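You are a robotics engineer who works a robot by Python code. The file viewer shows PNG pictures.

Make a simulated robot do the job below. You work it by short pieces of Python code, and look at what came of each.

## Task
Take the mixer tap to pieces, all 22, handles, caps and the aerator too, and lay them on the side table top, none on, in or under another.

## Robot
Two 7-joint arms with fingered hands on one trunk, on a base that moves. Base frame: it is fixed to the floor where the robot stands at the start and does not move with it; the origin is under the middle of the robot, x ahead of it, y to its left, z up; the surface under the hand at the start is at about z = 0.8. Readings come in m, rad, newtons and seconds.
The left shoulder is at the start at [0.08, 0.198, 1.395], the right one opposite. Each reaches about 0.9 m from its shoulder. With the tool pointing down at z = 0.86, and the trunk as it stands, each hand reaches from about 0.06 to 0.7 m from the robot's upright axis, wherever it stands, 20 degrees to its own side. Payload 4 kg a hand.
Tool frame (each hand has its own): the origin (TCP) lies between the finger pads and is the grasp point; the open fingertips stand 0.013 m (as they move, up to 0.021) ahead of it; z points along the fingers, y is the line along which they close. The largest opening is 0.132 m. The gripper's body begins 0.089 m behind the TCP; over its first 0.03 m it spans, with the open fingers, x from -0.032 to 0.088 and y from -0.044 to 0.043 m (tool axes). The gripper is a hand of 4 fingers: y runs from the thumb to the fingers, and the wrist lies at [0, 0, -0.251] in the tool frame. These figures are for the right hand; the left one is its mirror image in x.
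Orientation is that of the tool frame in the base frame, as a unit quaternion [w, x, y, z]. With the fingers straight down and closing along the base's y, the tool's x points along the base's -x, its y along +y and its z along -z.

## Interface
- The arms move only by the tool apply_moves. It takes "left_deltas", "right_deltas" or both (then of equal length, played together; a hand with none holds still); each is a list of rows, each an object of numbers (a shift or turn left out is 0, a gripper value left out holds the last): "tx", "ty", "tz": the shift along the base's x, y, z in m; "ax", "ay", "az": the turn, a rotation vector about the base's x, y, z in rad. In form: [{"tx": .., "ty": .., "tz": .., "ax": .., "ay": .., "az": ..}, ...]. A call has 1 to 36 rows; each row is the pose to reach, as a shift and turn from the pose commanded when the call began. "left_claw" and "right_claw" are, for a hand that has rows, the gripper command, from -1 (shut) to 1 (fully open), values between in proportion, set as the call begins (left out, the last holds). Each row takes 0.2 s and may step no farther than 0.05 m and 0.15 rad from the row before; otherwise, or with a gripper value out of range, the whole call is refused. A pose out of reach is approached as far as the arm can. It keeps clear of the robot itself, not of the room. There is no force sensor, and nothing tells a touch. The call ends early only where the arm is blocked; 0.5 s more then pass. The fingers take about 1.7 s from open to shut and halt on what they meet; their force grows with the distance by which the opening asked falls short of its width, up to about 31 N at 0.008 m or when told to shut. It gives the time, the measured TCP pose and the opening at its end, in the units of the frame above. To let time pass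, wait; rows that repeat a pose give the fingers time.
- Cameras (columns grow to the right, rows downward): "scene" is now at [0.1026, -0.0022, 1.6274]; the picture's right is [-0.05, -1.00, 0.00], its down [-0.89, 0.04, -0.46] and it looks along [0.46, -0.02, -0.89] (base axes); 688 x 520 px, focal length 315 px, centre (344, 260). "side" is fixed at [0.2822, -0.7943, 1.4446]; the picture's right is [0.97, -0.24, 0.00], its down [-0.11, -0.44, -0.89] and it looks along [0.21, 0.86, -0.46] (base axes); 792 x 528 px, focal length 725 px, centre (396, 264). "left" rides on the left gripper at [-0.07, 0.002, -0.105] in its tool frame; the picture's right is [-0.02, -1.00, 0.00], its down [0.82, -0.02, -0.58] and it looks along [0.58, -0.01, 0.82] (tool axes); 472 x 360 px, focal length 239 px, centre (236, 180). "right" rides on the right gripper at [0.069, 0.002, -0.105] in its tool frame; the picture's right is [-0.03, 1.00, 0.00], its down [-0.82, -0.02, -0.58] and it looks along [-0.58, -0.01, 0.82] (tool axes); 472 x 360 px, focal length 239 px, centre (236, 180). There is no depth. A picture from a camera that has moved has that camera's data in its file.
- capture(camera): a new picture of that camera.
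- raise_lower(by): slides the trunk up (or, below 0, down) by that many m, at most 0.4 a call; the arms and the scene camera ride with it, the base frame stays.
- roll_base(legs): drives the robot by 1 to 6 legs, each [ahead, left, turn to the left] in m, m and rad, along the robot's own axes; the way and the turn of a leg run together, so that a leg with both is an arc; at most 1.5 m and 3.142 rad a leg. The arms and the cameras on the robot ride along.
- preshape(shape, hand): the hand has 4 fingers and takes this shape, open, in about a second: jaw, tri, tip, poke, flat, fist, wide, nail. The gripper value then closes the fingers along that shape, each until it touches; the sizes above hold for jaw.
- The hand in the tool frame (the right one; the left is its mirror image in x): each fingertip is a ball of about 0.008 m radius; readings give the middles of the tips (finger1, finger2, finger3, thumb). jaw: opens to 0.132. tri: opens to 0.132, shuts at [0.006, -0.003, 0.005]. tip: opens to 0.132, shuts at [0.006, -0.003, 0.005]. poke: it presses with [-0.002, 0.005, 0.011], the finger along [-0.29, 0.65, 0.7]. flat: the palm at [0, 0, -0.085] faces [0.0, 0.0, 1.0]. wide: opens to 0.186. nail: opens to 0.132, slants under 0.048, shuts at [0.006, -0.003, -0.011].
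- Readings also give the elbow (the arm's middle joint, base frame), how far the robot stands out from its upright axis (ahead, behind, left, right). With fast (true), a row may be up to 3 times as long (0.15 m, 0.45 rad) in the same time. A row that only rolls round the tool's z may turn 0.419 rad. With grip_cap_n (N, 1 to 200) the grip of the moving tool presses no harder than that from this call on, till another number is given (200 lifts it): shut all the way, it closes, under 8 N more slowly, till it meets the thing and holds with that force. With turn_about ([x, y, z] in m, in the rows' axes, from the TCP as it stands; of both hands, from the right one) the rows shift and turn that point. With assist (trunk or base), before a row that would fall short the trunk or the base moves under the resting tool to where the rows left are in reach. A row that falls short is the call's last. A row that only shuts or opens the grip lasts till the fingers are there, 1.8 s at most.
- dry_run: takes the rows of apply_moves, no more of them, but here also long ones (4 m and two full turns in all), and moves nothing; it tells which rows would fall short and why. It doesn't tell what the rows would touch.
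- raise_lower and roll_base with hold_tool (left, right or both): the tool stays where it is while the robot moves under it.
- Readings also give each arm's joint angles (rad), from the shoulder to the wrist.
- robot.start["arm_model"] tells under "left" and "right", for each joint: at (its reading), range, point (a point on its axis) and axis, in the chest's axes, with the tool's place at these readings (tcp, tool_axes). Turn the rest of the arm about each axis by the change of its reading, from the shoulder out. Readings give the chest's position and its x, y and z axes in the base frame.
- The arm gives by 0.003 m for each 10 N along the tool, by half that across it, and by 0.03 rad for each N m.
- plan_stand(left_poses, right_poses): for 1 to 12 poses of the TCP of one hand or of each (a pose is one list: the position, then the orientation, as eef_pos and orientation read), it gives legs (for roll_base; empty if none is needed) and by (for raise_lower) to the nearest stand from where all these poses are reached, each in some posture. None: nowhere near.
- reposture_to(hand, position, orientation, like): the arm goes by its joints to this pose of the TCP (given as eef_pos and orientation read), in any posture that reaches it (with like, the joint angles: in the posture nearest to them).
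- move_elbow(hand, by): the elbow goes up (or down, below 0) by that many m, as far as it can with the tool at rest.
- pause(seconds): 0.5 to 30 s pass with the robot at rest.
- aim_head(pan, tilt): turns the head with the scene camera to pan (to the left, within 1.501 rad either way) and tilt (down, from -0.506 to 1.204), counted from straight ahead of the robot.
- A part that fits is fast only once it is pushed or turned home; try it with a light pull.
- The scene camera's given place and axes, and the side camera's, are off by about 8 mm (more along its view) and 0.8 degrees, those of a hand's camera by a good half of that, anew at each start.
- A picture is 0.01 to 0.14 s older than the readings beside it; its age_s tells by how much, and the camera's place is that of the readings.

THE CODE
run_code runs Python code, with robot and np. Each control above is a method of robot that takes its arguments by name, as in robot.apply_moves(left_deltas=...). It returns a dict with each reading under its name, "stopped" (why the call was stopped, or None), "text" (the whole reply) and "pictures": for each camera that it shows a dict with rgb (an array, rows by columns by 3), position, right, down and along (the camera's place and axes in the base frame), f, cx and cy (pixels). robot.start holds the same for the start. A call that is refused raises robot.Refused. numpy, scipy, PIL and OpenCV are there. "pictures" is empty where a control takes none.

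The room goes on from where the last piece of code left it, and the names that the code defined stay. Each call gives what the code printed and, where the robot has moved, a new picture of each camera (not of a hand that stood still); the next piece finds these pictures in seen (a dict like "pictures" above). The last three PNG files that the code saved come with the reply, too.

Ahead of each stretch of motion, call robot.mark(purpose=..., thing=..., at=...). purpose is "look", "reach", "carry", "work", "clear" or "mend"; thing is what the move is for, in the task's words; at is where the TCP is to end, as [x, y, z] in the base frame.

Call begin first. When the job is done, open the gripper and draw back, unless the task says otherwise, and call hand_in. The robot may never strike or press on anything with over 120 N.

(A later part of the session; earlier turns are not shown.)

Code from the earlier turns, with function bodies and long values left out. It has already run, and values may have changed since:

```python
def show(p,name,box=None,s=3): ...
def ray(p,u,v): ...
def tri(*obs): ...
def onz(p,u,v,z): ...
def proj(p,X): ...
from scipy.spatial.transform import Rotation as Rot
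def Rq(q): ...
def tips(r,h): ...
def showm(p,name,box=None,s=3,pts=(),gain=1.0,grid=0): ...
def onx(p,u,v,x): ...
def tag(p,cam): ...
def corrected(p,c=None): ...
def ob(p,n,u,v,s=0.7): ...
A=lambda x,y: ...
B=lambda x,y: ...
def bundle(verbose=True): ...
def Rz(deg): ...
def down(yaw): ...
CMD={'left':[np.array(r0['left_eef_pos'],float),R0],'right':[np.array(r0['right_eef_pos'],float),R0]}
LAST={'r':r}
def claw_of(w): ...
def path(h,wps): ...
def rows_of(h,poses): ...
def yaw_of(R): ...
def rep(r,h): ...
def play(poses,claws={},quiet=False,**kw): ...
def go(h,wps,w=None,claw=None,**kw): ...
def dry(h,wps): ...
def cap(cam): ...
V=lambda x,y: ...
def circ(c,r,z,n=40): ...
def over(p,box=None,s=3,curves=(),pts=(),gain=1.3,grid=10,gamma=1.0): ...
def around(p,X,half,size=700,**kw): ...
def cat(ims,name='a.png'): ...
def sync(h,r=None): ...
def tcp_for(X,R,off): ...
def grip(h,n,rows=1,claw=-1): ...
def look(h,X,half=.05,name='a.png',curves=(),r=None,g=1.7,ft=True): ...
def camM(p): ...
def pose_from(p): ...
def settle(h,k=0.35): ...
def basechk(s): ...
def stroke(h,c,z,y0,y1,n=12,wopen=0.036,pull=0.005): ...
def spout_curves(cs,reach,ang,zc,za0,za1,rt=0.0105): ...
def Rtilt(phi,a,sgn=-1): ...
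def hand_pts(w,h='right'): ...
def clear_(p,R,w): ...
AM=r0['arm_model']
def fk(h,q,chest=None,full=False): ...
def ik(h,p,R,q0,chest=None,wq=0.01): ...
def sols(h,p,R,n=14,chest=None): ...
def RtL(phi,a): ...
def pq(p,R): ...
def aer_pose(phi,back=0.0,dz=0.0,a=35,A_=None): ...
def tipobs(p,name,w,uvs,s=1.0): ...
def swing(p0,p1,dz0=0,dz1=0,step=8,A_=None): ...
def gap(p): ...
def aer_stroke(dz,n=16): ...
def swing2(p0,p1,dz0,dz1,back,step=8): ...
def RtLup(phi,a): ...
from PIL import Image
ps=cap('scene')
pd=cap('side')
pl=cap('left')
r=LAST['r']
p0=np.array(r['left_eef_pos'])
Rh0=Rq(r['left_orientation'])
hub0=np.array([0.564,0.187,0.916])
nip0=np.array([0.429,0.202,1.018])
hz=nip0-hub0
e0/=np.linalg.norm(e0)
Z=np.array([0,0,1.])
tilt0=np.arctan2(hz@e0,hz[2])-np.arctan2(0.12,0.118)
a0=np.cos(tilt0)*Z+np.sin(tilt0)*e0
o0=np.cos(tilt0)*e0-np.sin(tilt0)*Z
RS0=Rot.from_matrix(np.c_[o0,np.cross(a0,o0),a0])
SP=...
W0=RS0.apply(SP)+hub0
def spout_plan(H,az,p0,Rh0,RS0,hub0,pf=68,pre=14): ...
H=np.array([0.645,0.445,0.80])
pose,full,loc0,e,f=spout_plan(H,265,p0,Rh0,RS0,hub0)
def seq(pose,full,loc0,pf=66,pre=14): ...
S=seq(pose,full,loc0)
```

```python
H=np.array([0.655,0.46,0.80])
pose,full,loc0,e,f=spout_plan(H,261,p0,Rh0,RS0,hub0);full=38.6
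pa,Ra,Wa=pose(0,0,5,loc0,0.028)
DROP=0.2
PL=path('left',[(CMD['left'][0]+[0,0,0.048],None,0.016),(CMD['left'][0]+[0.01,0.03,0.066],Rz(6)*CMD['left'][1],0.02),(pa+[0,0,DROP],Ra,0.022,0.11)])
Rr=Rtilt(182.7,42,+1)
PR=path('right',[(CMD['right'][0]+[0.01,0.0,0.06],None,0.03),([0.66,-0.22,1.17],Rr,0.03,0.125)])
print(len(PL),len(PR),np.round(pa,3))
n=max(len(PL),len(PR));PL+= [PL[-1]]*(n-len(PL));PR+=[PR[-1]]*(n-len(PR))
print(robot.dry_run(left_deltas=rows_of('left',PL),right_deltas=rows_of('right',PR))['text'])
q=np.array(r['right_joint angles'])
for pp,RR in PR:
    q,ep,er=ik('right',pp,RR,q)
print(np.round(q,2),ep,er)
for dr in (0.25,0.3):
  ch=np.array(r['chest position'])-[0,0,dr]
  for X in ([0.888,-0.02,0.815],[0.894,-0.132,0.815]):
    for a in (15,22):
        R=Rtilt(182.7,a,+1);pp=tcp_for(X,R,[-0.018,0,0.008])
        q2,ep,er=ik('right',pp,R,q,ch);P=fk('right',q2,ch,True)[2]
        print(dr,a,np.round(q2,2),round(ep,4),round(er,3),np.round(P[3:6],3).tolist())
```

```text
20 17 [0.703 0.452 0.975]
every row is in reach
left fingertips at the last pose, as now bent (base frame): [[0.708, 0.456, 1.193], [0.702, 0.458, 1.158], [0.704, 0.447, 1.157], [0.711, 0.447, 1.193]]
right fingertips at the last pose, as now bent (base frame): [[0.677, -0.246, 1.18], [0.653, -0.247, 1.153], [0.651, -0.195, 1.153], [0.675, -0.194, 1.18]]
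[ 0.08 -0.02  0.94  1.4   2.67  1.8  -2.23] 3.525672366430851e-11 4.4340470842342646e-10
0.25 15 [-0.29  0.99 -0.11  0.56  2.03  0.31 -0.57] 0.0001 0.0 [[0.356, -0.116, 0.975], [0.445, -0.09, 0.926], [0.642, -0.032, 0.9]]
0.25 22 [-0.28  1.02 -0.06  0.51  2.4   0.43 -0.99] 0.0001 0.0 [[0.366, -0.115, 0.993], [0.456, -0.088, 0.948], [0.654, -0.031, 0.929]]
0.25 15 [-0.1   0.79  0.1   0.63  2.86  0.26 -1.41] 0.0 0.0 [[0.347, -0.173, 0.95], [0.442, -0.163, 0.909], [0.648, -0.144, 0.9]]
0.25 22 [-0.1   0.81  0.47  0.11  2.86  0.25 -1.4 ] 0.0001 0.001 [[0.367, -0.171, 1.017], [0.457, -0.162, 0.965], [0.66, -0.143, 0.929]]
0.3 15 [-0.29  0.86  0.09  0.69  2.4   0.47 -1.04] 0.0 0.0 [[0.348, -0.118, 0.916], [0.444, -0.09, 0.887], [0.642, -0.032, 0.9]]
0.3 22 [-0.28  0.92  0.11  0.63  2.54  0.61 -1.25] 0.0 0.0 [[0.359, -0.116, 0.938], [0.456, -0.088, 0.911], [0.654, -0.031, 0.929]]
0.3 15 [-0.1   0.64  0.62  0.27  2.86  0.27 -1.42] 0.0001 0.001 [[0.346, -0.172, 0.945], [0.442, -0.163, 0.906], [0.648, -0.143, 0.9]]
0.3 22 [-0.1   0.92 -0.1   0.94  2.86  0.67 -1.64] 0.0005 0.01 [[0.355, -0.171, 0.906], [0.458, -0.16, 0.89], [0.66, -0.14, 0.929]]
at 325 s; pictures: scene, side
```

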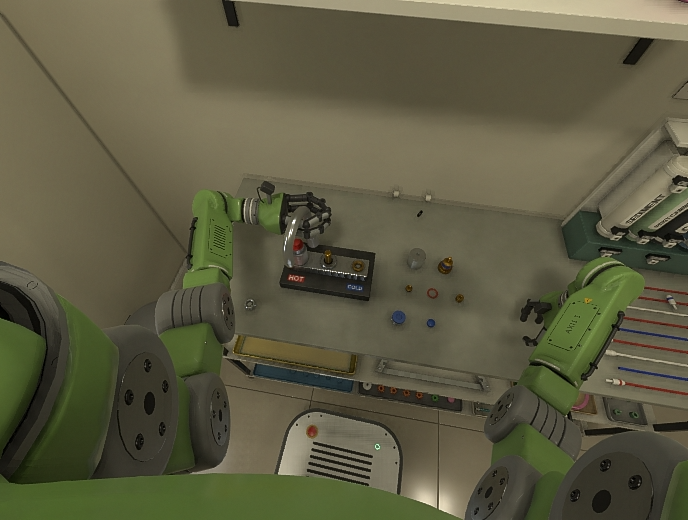

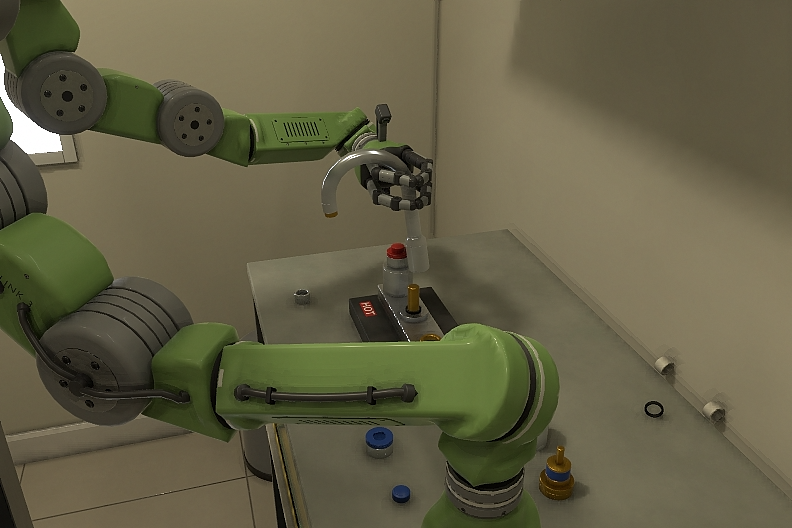

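```python
PR=path('right',[([0.50,-0.36,1.06],Rot.from_rotvec([0,-0.35,0])*down(115),0.02,0.06)])
n=max(len(PL),len(PR));PR+=[PR[-1]]*(n-len(PR))
t=robot.dry_run(left_deltas=rows_of('left',PL),right_deltas=rows_of('right',PR))['text'];print(t[:60])
if t.startswith('every'):
    robot.mark(purpose='carry',thing='spout',at=[float(v) for v in pa+[0,0,DROP]])
    r=play({'left':PL,'right':PR})
    print(r['left_joint angles'],r['right_joint angles'],r['chest position'])
    ps=cap('scene');pd=cap('side');W=Wa+[0,0,DROP]
    cat([around(ps,W.mean(0),.18,curves=[W]),around(pd,W.mean(0),.18,curves=[W])],'a.png')
```

```text
every row is in reach
left fingertips at the last pose, as n
t329.3 left pos [0.7048 0.4523 1.1738] err(mm) [ 2.2  0.6 -1.2] rot err(deg) [ 0.4 -0.4 -0.2] yaw -8.5 w 0.0044 j7 0.808 stop None
t329.3 right pos [ 0.5022 -0.361   1.0589] err(mm) [ 2.2 -1.  -1.1] rot err(deg) [ 0.1 -0.1 -0.1] yaw 113.5 w 0.0358 j7 -1.737 stop None
[0.527, -0.187, 1.255, 0.71, 1.056, -0.609, 0.808] [0.459, -0.234, 1.044, 1.403, 2.379, 2.419, -1.737] [0.0003, 0.0008, 1.3954]
at 330 s; pictures: scene, right, left, side, a.png
```

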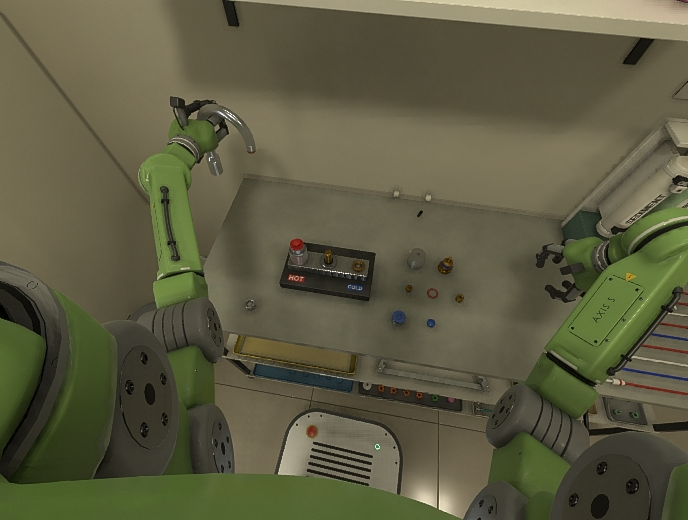

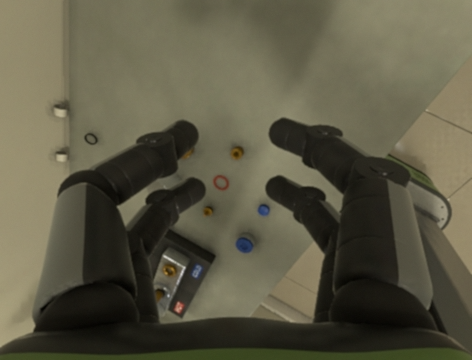

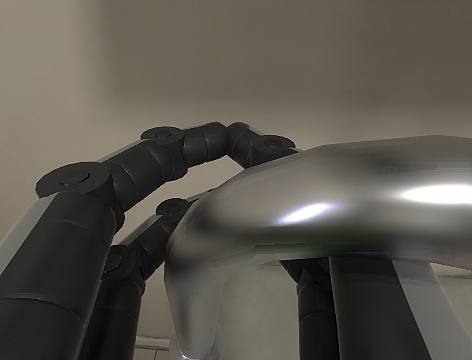

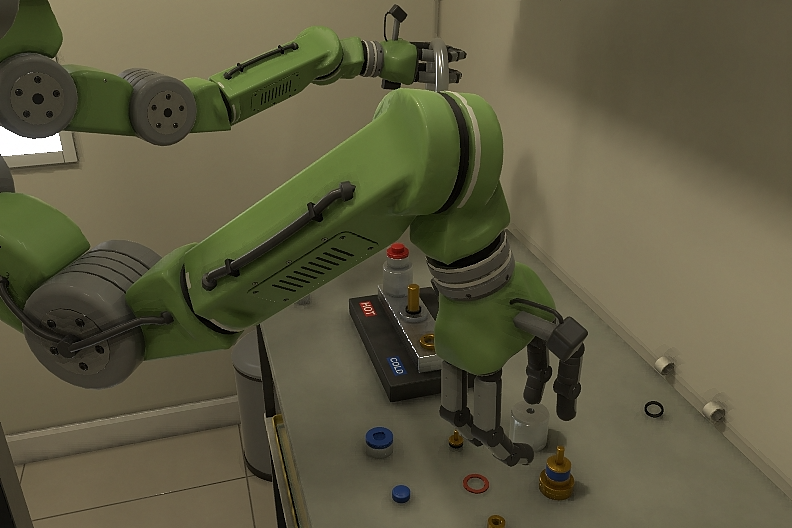

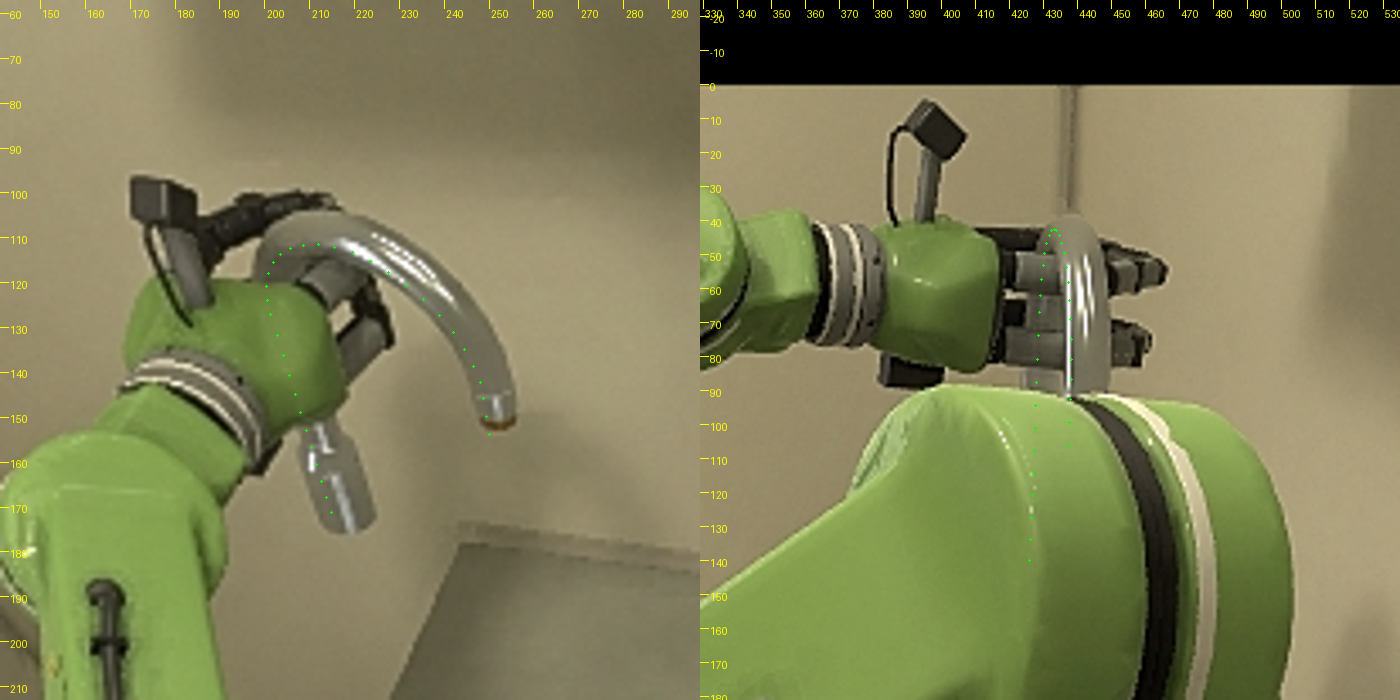

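```python
pr=cap('right');pr_a=pr
over(ps,(190,160,580,380),3.5,gain=1.6,grid=20).save('a.png')
over(pr,(0,60,200,260),5,gain=1.4,grid=20).save('b.png')
over(pd,(620,320,760,450),8,gain=1.6,grid=10).save('c.png')
q0=np.array(r['right_joint angles'])
for X,a in (([0.66,-0.25,1.17],30),([0.68,-0.2,1.2],25)):
    R=Rtilt(182.7,a,+1)
    q1,ep,er=ik('right',np.array(X),R,np.array([0.1,0,0.9,0.9,0.4,-1.2,0.5]))
    print(np.round(q1,2),ep,er)
    for t in np.linspace(0,1,9):
        pp,RR=fk('right',q0+(q1-q0)*t);print('   ',np.round(pp,2),np.round(RR[:,2],2))
```

```text
[ 0.17 -0.39  1.31  1.2   0.57 -1.29  1.72] 5.274921583850726e-06 4.579808833785887e-05
    [ 0.5  -0.36  1.06] [ 0.35 -0.   -0.94]
    [ 0.5  -0.48  1.1 ] [ 0.34 -0.53 -0.78]
    [ 0.51 -0.56  1.2 ] [ 0.34 -0.86 -0.37]
    [ 0.53 -0.55  1.32] [ 0.41 -0.9   0.11]
    [ 0.57 -0.48  1.42] [ 0.56 -0.68  0.48]
    [ 0.63 -0.38  1.44] [ 0.76 -0.31  0.57]
    [ 0.67 -0.28  1.39] [0.93 0.02 0.36]
    [ 0.69 -0.23  1.28] [ 0.99  0.16 -0.06]
    [ 0.66 -0.25  1.17] [ 0.87  0.04 -0.5 ]
[ 0.04 -0.33  1.26  1.23  0.42 -1.21  1.82] 5.341774481981918e-06 5.552662814409686e-05
    [ 0.5  -0.36  1.06] [ 0.35 -0.   -0.94]
    [ 0.51 -0.48  1.1 ] [ 0.34 -0.53 -0.77]
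    [ 0.52 -0.54  1.21] [ 0.35 -0.87 -0.36]
    [ 0.54 -0.53  1.33] [ 0.42 -0.9   0.14]
    [ 0.58 -0.45  1.43] [ 0.56 -0.65  0.51]
    [ 0.63 -0.34  1.46] [ 0.75 -0.27  0.61]
    [ 0.68 -0.23  1.41] [0.91 0.07 0.41]
    [ 0.7  -0.18  1.31] [0.98 0.19 0.  ]
    [ 0.68 -0.2   1.2 ] [ 0.91  0.04 -0.42]
at 333 s; pictures: a.png, b.png, c.png
```

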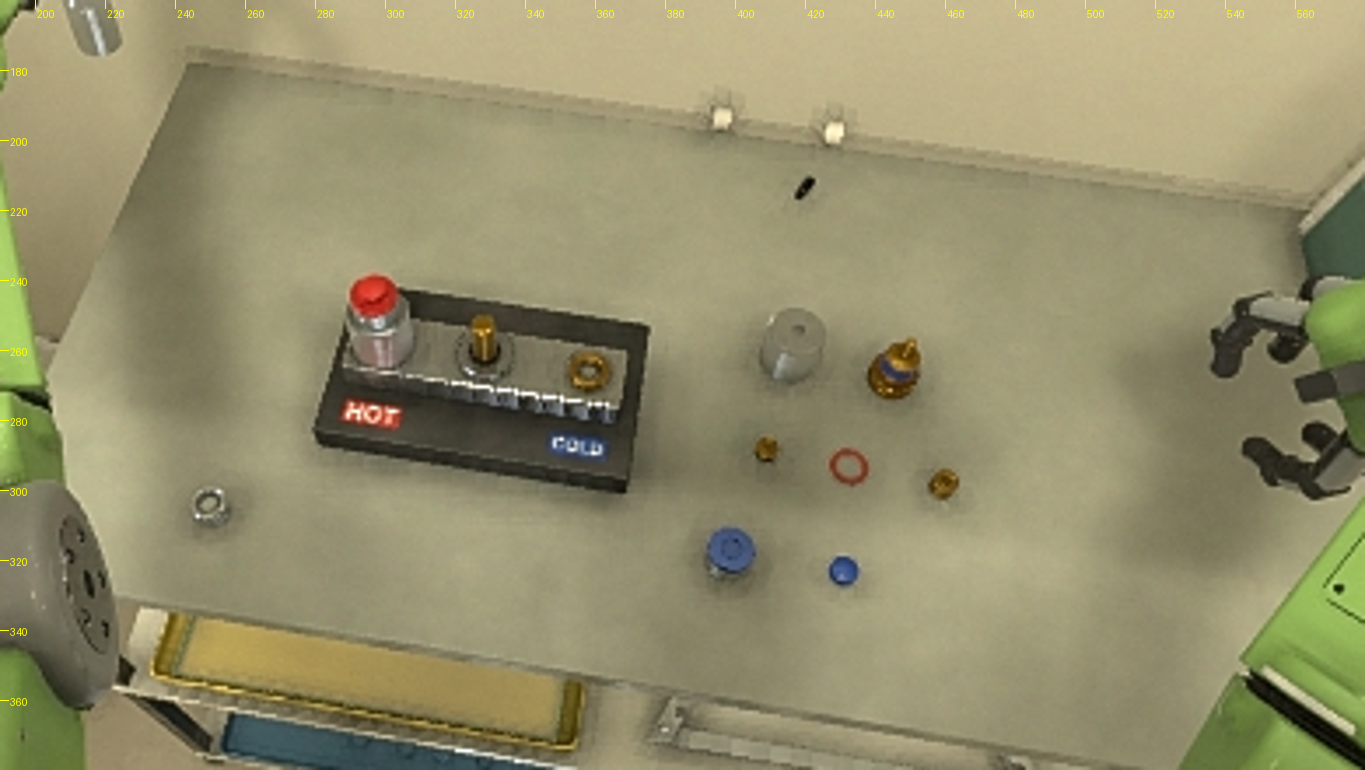

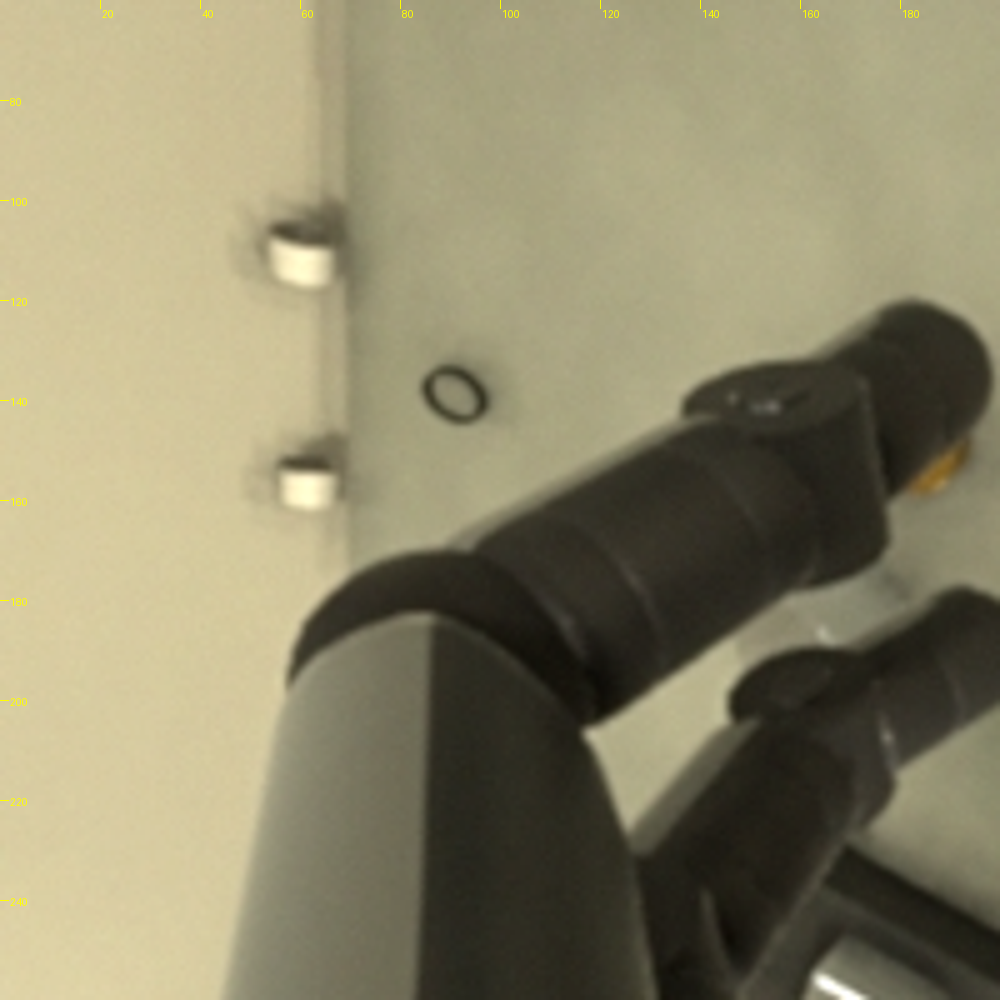

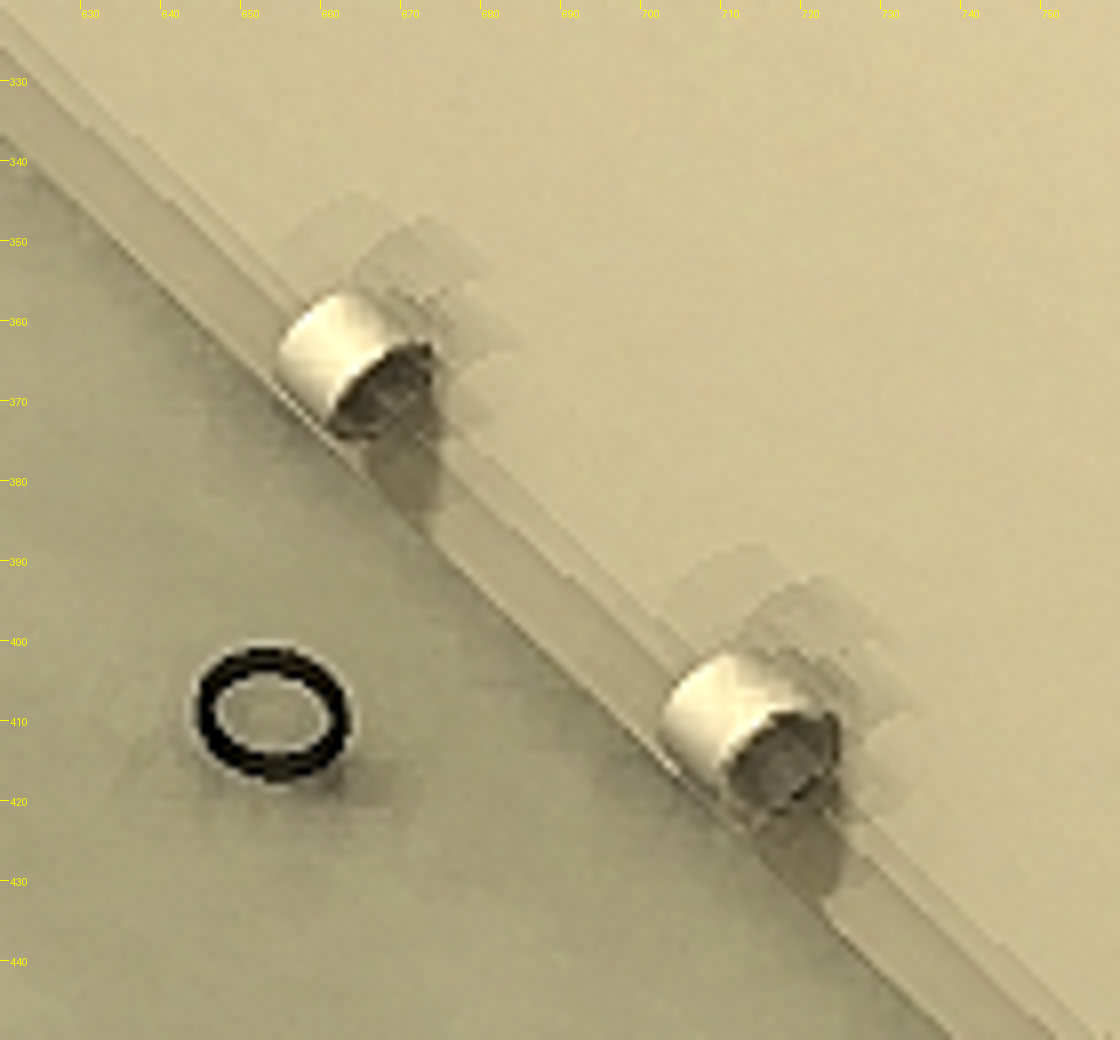

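```python
print(r['right_elbow'],np.round(fk('right',r['right_joint angles'],full=True)[2][3:],3).tolist(),np.round(fk('left',r['left_joint angles'],full=True)[2][3:],3).tolist())
robot.mark(purpose='carry',thing='spout',at=[float(v) for v in pa])
r=robot.raise_lower(by=-0.195);LAST['r']=r;sync('left');sync('right')
print(r['text'])
ps=cap('scene');pd=cap('side');pl=cap('left');W=Wa+[0,0,0.005]
cat([around(ps,W.mean(0),.15,curves=[W],grid=5),around(pd,W.mean(0),.15,curves=[W],grid=10)],'a.png')
```

```text
[0.1749, -0.2446, 1.1415] [[0.174, -0.245, 1.143], [0.263, -0.289, 1.173], [0.412, -0.363, 1.297], [0.436, -0.363, 1.232]] [[0.193, 0.265, 1.182], [0.282, 0.316, 1.167], [0.457, 0.418, 1.21], [0.526, 0.427, 1.201]]
t: 336.3
left_eef_pos: [0.7027, 0.4519, 0.9804]
left_orientation: [0.657, -0.033, 0.751, 0.052]
left_gripper_width: 0.0044
left_shape: jaw
left_fingertips: [[-0.018, 0.0032, 0.0018], [0.0175, 0.0057, 0.0012], [0.018, -0.0062, 0.0019], [-0.0177, -0.0066, 0.005]]
left_joint angles: [0.525, -0.19, 1.264, 0.698, 1.058, -0.604, 0.801]
left_elbow: [0.1902, 0.267, 0.9896]
right_eef_pos: [0.5024, -0.3616, 0.8647]
right_orientation: [-0.094, 0.83, -0.53, 0.147]
right_gripper_width: 0.0358
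right_shape: jaw
right_fingertips: [[0.0178, 0.0255, 0.0049], [-0.0192, 0.0263, 0.0053], [-0.0175, -0.0262, 0.0045], [0.0181, -0.0254, 0.0049]]
right_joint angles: [0.461, -0.222, 1.025, 1.412, 2.375, 2.426, -1.742]
right_elbow: [0.172, -0.2452, 0.9495]
trunk travel left (down, up): [-0.609, 0.231]
robot x, y, heading: [-0.0046, -0.0002, 0.006]
stands out: [0.728, 0.275, 0.494, 0.455]
chest position: [-0.0001, 0.0008, 1.2018]
chest axes: [[1.0, 0.0039, -0.0022], [-0.0039, 1.0, -0.0004], [0.0022, 0.0004, 1.0]]
head pan, tilt: [0.199, 1.002]
at 338 s; pictures: scene, right, left, side, a.png
```

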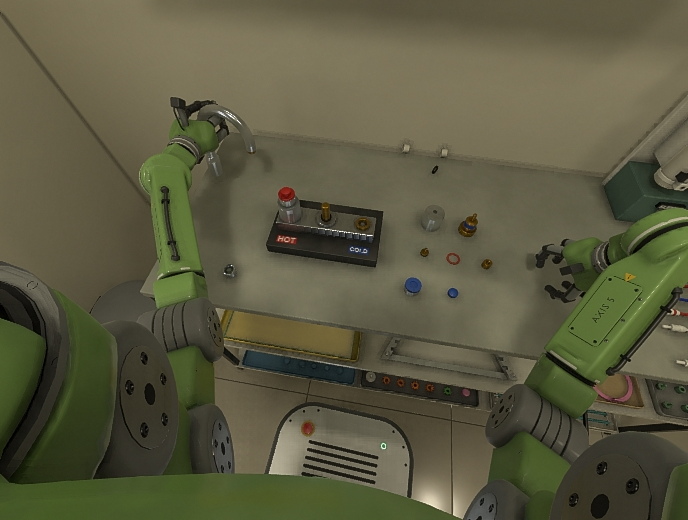

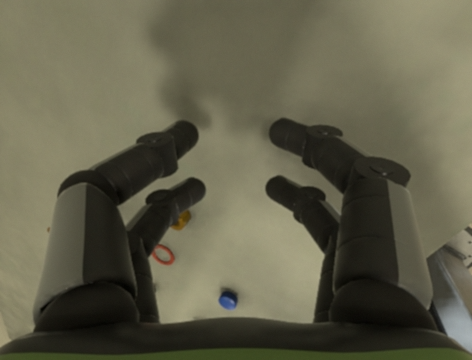

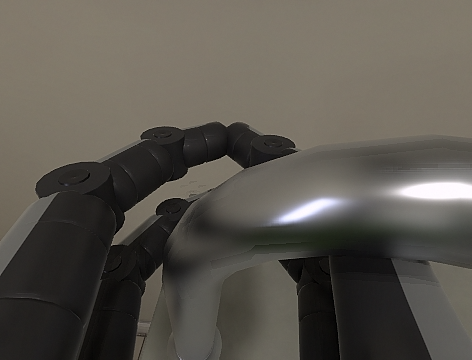

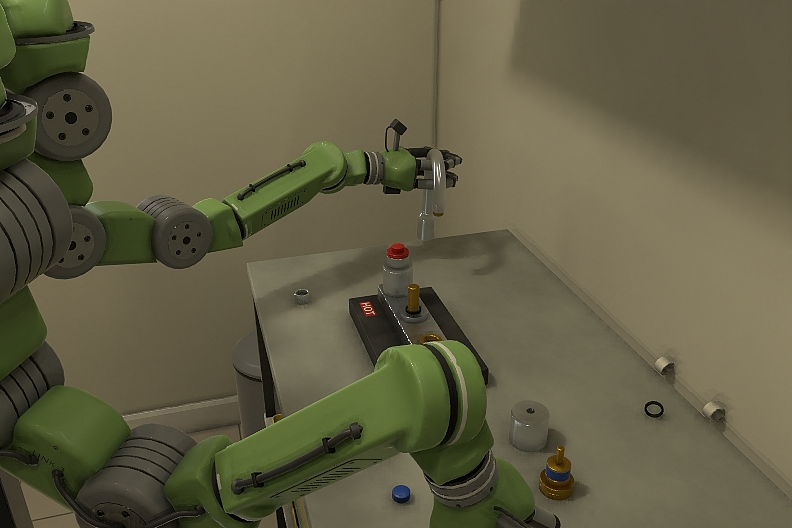

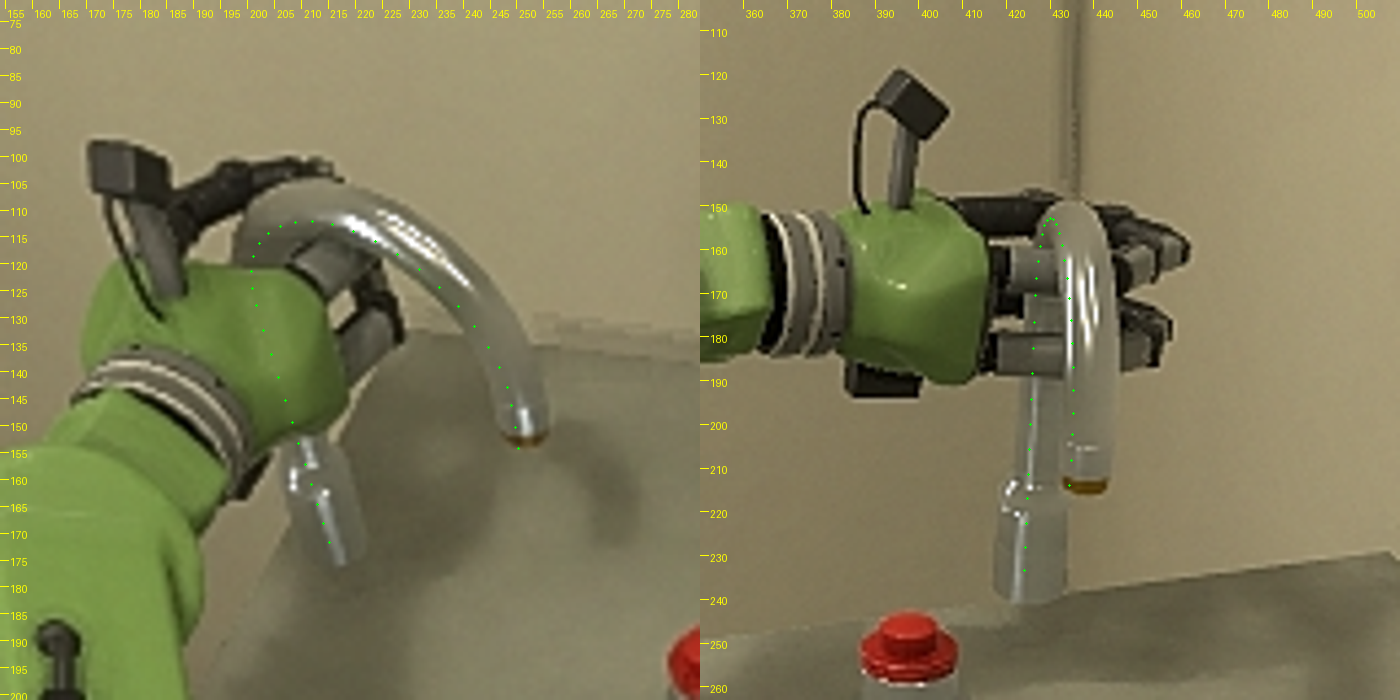

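```python
S1=[pose(0,0,6,loc0,0.018),pose(0,0,7,loc0,0.007),pose(0,0,7,loc0,0)]
for t in np.linspace(0,1,10)[1:]: S1.append(pose(full*t,5*t,7+9*t,loc0,-0.001))
loc1=np.array([0.006,0.003,-0.028])
S2=[]
for t in np.linspace(0,1,14)[1:]:
    k=min(1,t*3)
    S2.append(pose(full,5+(69-5)*t,16+(76-16)*t,loc0+(loc1-loc0)*k,-0.001))
tp=np.array(r['left_fingertips'])
for pp,RR,W in S1+S2:
    print(np.round(pp,3),np.round(RR.apply([0,0,1]),2),'lowest tip',round((RR.apply(tp)+pp)[:,2].min(),3),'block',np.round(RR.apply([0.047,-0.015,-0.10])+pp,3),'nip',np.round(W[-1],3))
PA_=[(a,b) for a,b,_ in S1+S2]
print(robot.dry_run(left_deltas=rows_of('left',PA_))['text'])
```

```text
[0.703 0.452 0.964] [ 0.98  0.13 -0.16] lowest tip 0.946 block [0.599 0.425 0.933] nip [0.636 0.343 0.921]
[0.703 0.452 0.952] [ 0.98  0.13 -0.17] lowest tip 0.934 block [0.598 0.425 0.923] nip [0.636 0.343 0.91 ]
[0.703 0.452 0.945] [ 0.98  0.13 -0.17] lowest tip 0.927 block [0.598 0.425 0.916] nip [0.636 0.343 0.903]
[0.702 0.44  0.943] [ 0.98  0.13 -0.17] lowest tip 0.924 block [0.598 0.417 0.912] nip [0.636 0.335 0.893]
[0.702 0.429 0.941] [ 0.98  0.13 -0.16] lowest tip 0.922 block [0.597 0.409 0.909] nip [0.636 0.329 0.883]
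[0.701 0.418 0.938] [ 0.98  0.13 -0.16] lowest tip 0.919 block [0.596 0.402 0.905] nip [0.635 0.323 0.873]
[0.701 0.407 0.934] [ 0.98  0.13 -0.15] lowest tip 0.915 block [0.595 0.395 0.901] nip [0.635 0.318 0.863]
[0.7   0.396 0.929] [ 0.98  0.13 -0.15] lowest tip 0.91 block [0.594 0.388 0.896] nip [0.634 0.313 0.852]
[0.7   0.386 0.924] [ 0.98  0.12 -0.15] lowest tip 0.905 block [0.593 0.382 0.891] nip [0.634 0.31  0.84 ]
[0.699 0.376 0.917] [ 0.98  0.12 -0.14] lowest tip 0.899 block [0.592 0.376 0.885] nip [0.633 0.307 0.829]
[0.698 0.366 0.91 ] [ 0.98  0.11 -0.14] lowest tip 0.892 block [0.591 0.371 0.879] nip [0.632 0.305 0.817]
[0.697 0.357 0.903] [ 0.99  0.1  -0.14] lowest tip 0.885 block [0.59  0.367 0.872] nip [0.631 0.305 0.806]
[0.702 0.357 0.9  ] [ 0.97  0.1  -0.22] lowest tip 0.882 block [0.593 0.366 0.878] nip [0.632 0.305 0.805]
[0.706 0.356 0.896] [ 0.95  0.1  -0.29] lowest tip 0.879 block [0.596 0.366 0.883] nip [0.632 0.305 0.805]
[0.71  0.355 0.893] [ 0.92  0.11 -0.37] lowest tip 0.877 block [0.599 0.365 0.889] nip [0.633 0.304 0.805]
[0.714 0.355 0.89 ] [ 0.89  0.11 -0.44] lowest tip 0.874 block [0.603 0.365 0.895] nip [0.633 0.304 0.805]
[0.721 0.354 0.884] [ 0.86  0.12 -0.5 ] lowest tip 0.869 block [0.61  0.364 0.898] nip [0.634 0.304 0.805]
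[0.728 0.353 0.877] [ 0.81  0.13 -0.57] lowest tip 0.863 block [0.619 0.362 0.9  ] nip [0.634 0.304 0.804]
[0.734 0.352 0.869] [ 0.76  0.13 -0.63] lowest tip 0.856 block [0.627 0.361 0.901] nip [0.635 0.304 0.804]
[0.74  0.351 0.861] [ 0.71  0.14 -0.69] lowest tip 0.848 block [0.636 0.36  0.901] nip [0.635 0.304 0.804]
[0.745 0.35  0.852] [ 0.66  0.15 -0.74] lowest tip 0.841 block [0.644 0.358 0.9  ] nip [0.635 0.304 0.803]
[0.749 0.349 0.843] [ 0.59  0.16 -0.79] lowest tip 0.833 block [0.653 0.357 0.899] nip [0.636 0.304 0.803]
[0.752 0.349 0.834] [ 0.53  0.17 -0.83] lowest tip 0.824 block [0.661 0.356 0.897] nip [0.636 0.304 0.802]
[0.755 0.348 0.824] [ 0.46  0.18 -0.87] lowest tip 0.816 block [0.669 0.354 0.894] nip [0.636 0.304 0.802]
[0.757 0.348 0.814] [ 0.39  0.19 -0.9 ] lowest tip 0.807 block [0.677 0.353 0.891] nip [0.636 0.304 0.801]
every row is in reach
left fingertips at the last pose, as now bent (base frame): [[0.773, 0.337, 0.815], [0.749, 0.364, 0.811], [0.742, 0.357, 0.806], [0.767, 0.331, 0.809]]
at 338 s; pictures: scene, side
```

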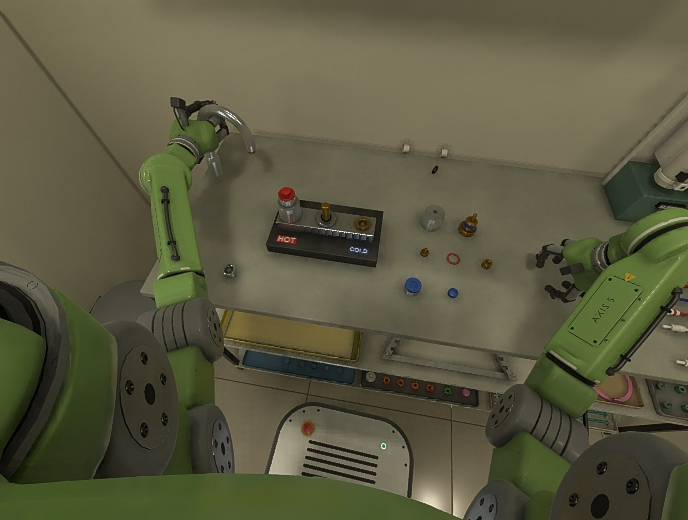

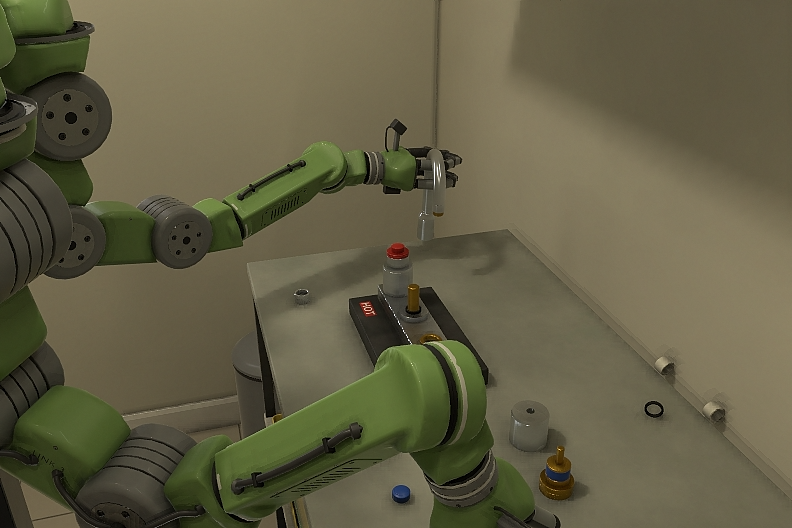

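```python
robot.mark(purpose='carry',thing='spout',at=[0.754,0.348,0.828])
r=play({'left':[(a,b) for a,b,_ in S1+S2[:2]]})
print(r['left_joint angles'],r['left_fingertips'])
ps=cap('scene');pd=cap('side');pl=cap('left');W=S2[1][2]
cat([around(ps,W.mean(0),.15,curves=[W],grid=10),around(pd,W.mean(0),.15,curves=[W],grid=10,gain=1.6)],'a.png')
```

```text
t341.1 left pos [0.7074 0.3553 0.8952] err(mm) [ 1.5 -0.7 -1.3] rot err(deg) [0.  0.1 0.3] yaw -66.6 w 0.0034 j7 0.476 stop None
[0.316, -0.307, 1.227, 0.775, 0.581, -0.541, 0.476] [[-0.0181, 0.0057, 0.0029], [0.0182, 0.0071, 0.0039], [0.0184, -0.0056, 0.0022], [-0.019, -0.0068, 0.0042]]
at 341 s; pictures: scene, left, side, a.png
```

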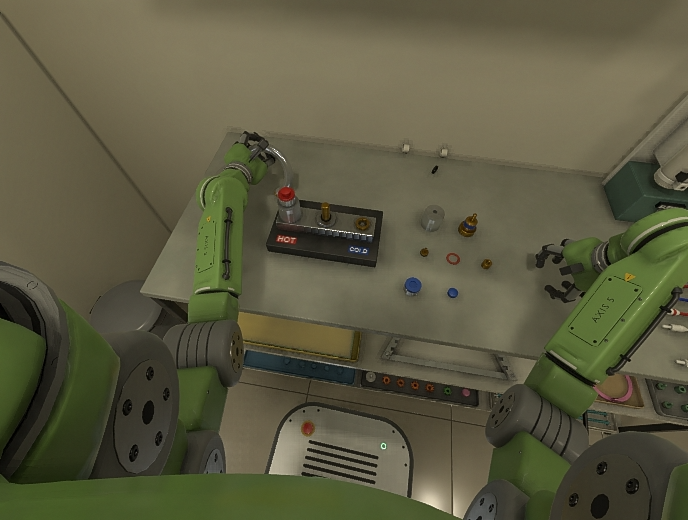

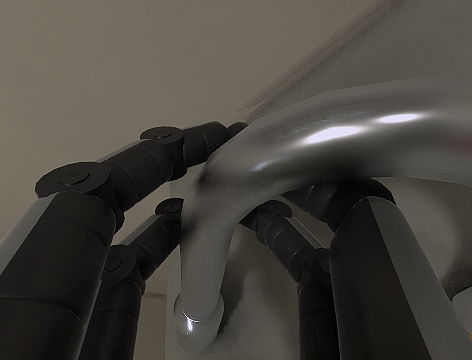

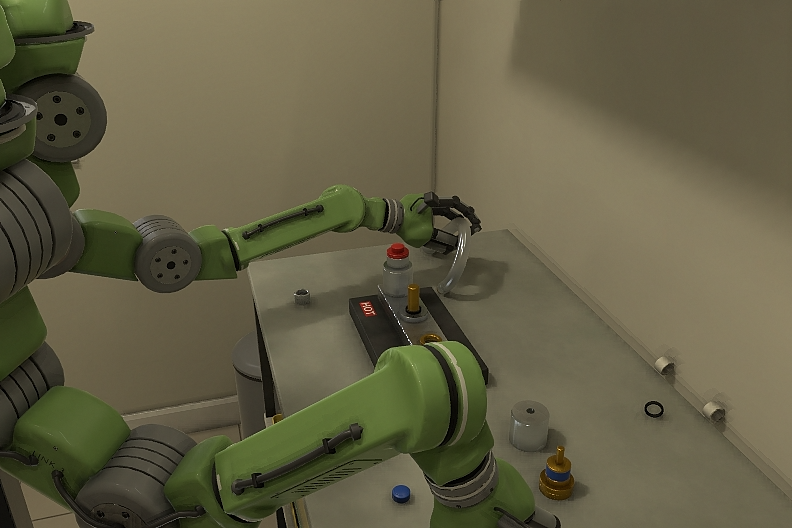

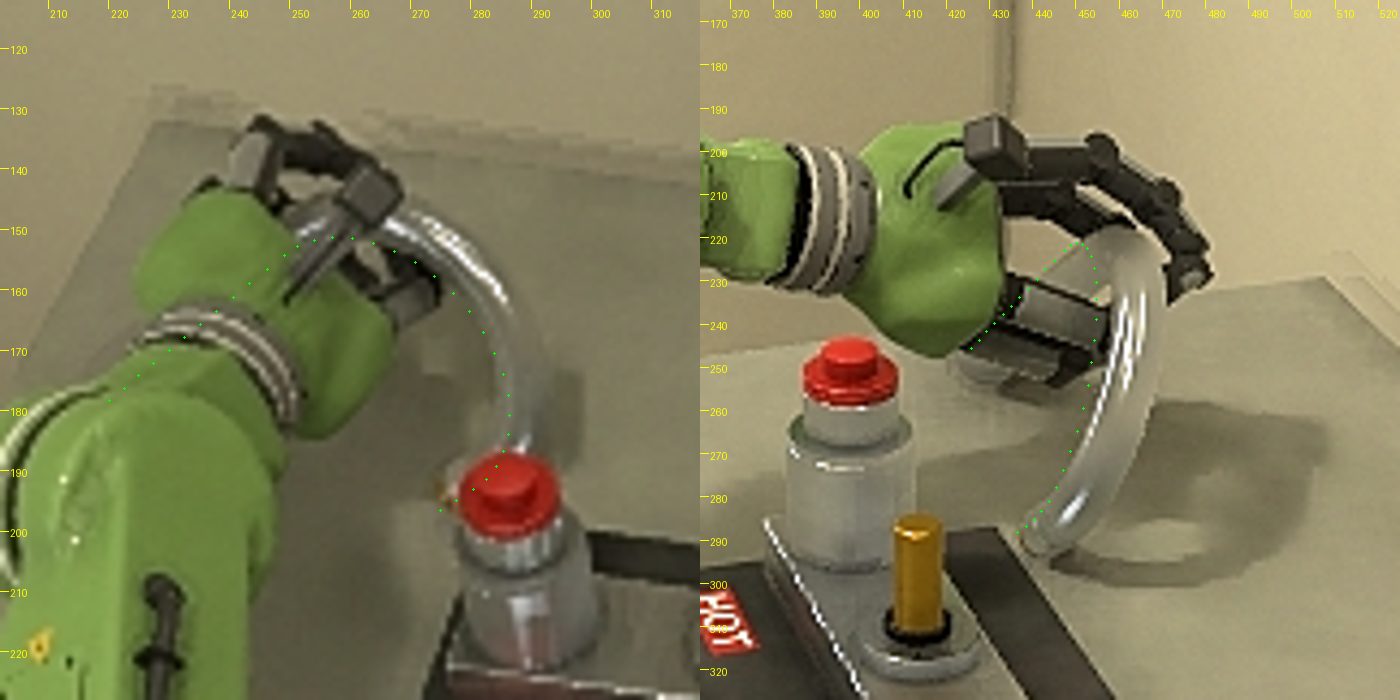

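```python
pe,Re,_=S2[-1];pe=S2[-2][0].copy()
to=np.array([[x,y,0.005] for x in(-.018,.018) for y in(-.028,.028)])
low=min((Re.apply(to)+pe)[:,2].min()-0.008,(Re.apply(to+[0,0,0.012])+pe)[:,2].min()-0.002)
pe[2]+=0.803-low;print(np.round(pe,4),np.round(Re.apply(to)+pe,3))
r=play({'left':[(a,b) for a,b,_ in S2[2:-2]]+[((S2[-3][0]+pe)/2,S2[-2][1]),(pe,Re)]})
print(r['left_joint angles'],r['left_fingertips'])
ps=cap('scene');pd=cap('side');pl=cap('left');W=S2[-2][2]
cat([around(ps,W.mean(0),.15,curves=[W],grid=10),around(pd,W.mean(0),.15,curves=[W],grid=10,gain=1.6)],'a.png')
```

```text
[0.7551 0.3483 0.8344] [[0.751 0.318 0.821]
 [0.787 0.355 0.844]
 [0.727 0.344 0.816]
 [0.763 0.381 0.839]]
t344.0 left pos [0.7564 0.3481 0.8336] err(mm) [ 1.3 -0.2 -0.8] rot err(deg) [0.2 0.3 0.2] yaw -47.3 w 0.0002 j7 1.033 stop None
[0.168, 0.723, 0.707, 0.209, 0.272, -1.429, 1.033] [[-0.0176, 0.0047, 0.0039], [0.0176, 0.0058, 0.0042], [0.0173, -0.0054, 0.0039], [-0.0182, -0.0072, 0.0051]]
at 344 s; pictures: scene, left, side, a.png
```

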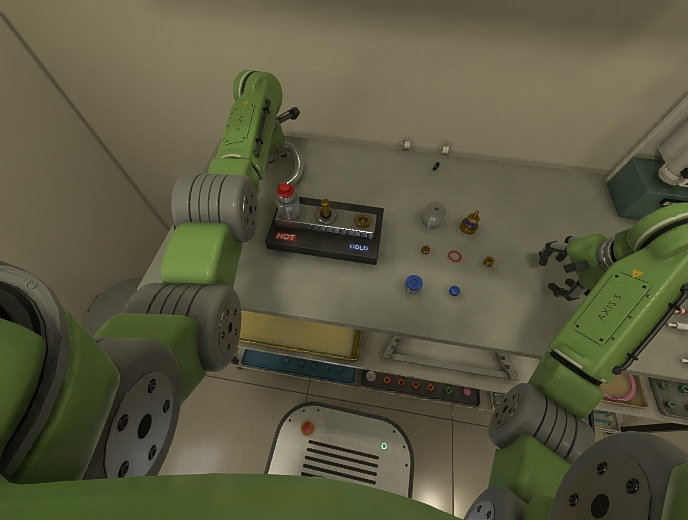

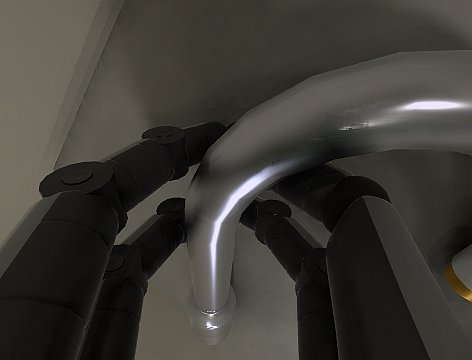

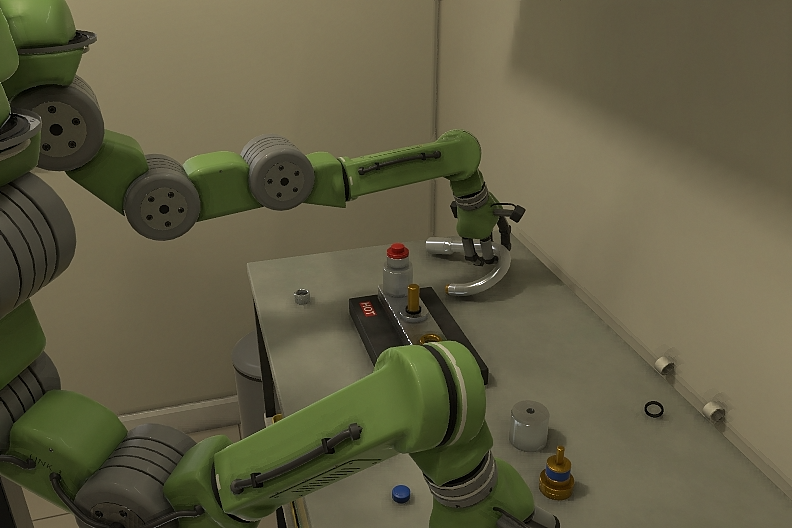

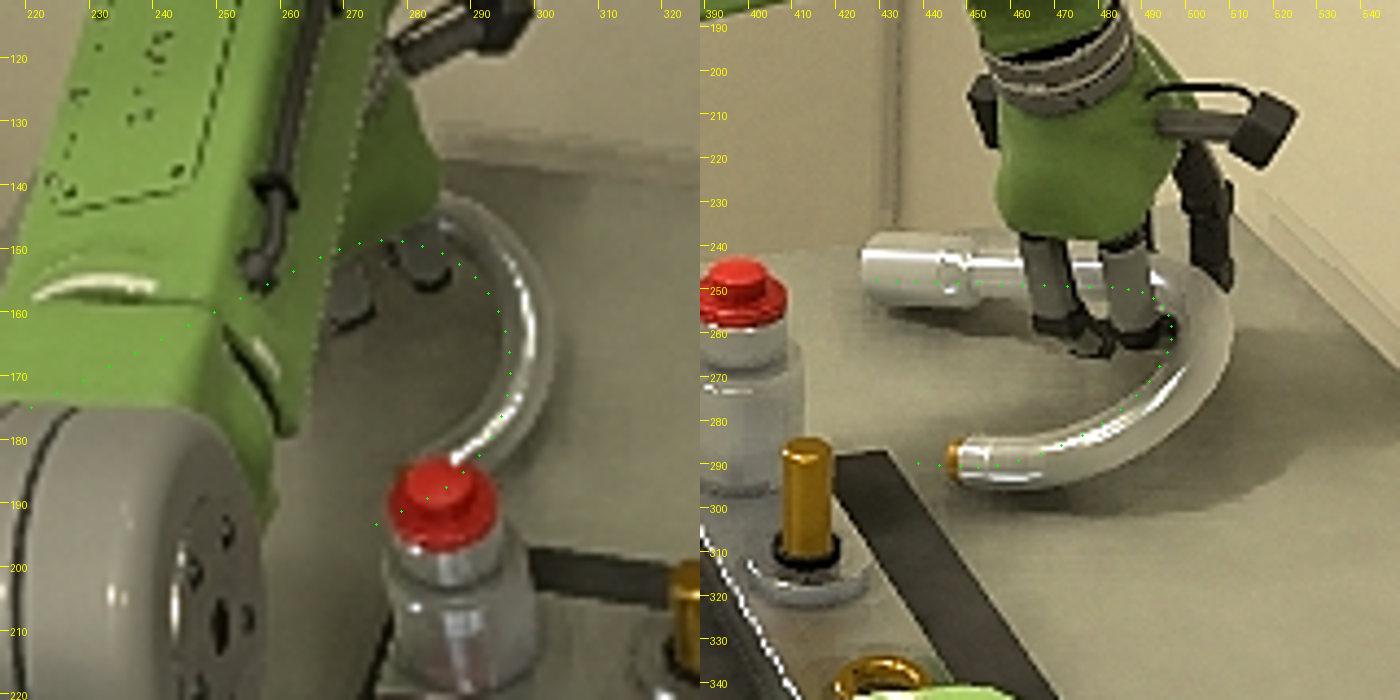

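```python
robot.mark(purpose='clear',thing='spout',at=[0.74,0.345,0.90])
p=CMD['left'][0].copy()
r=go('left',[(p+[0,0,-0.004],None,0.002)],w=0.016)
r=go('left',[(p+[0,0,-0.001],None,0.001)],w=0.042)
print(r['left_fingertips'])
ps=cap('scene');pd=cap('side');pl=cap('left')
cat([around(ps,W.mean(0),.15,grid=10),around(pd,W.mean(0),.15,grid=10,gain=1.6,pts=tips(r,'left'))],'a.png')
```

```text
t344.9 left pos [0.7569 0.3473 0.829 ] err(mm) [ 1.8 -1.  -1.4] rot err(deg) [0.3 0.2 0.2] yaw -47.3 w 0.0049 j7 1.04 stop None
t346.2 left pos [0.7557 0.3468 0.8323] err(mm) [ 0.6 -1.5 -1.1] rot err(deg) [0.1 0.1 0.2] yaw -47.2 w 0.0424 j7 1.054 stop None
[[-0.0176, 0.0289, 0.0047], [0.0181, 0.03, 0.0044], [0.0177, -0.0295, 0.0055], [-0.0198, -0.0289, 0.0051]]
at 346 s; pictures: scene, left, side, a.png
```

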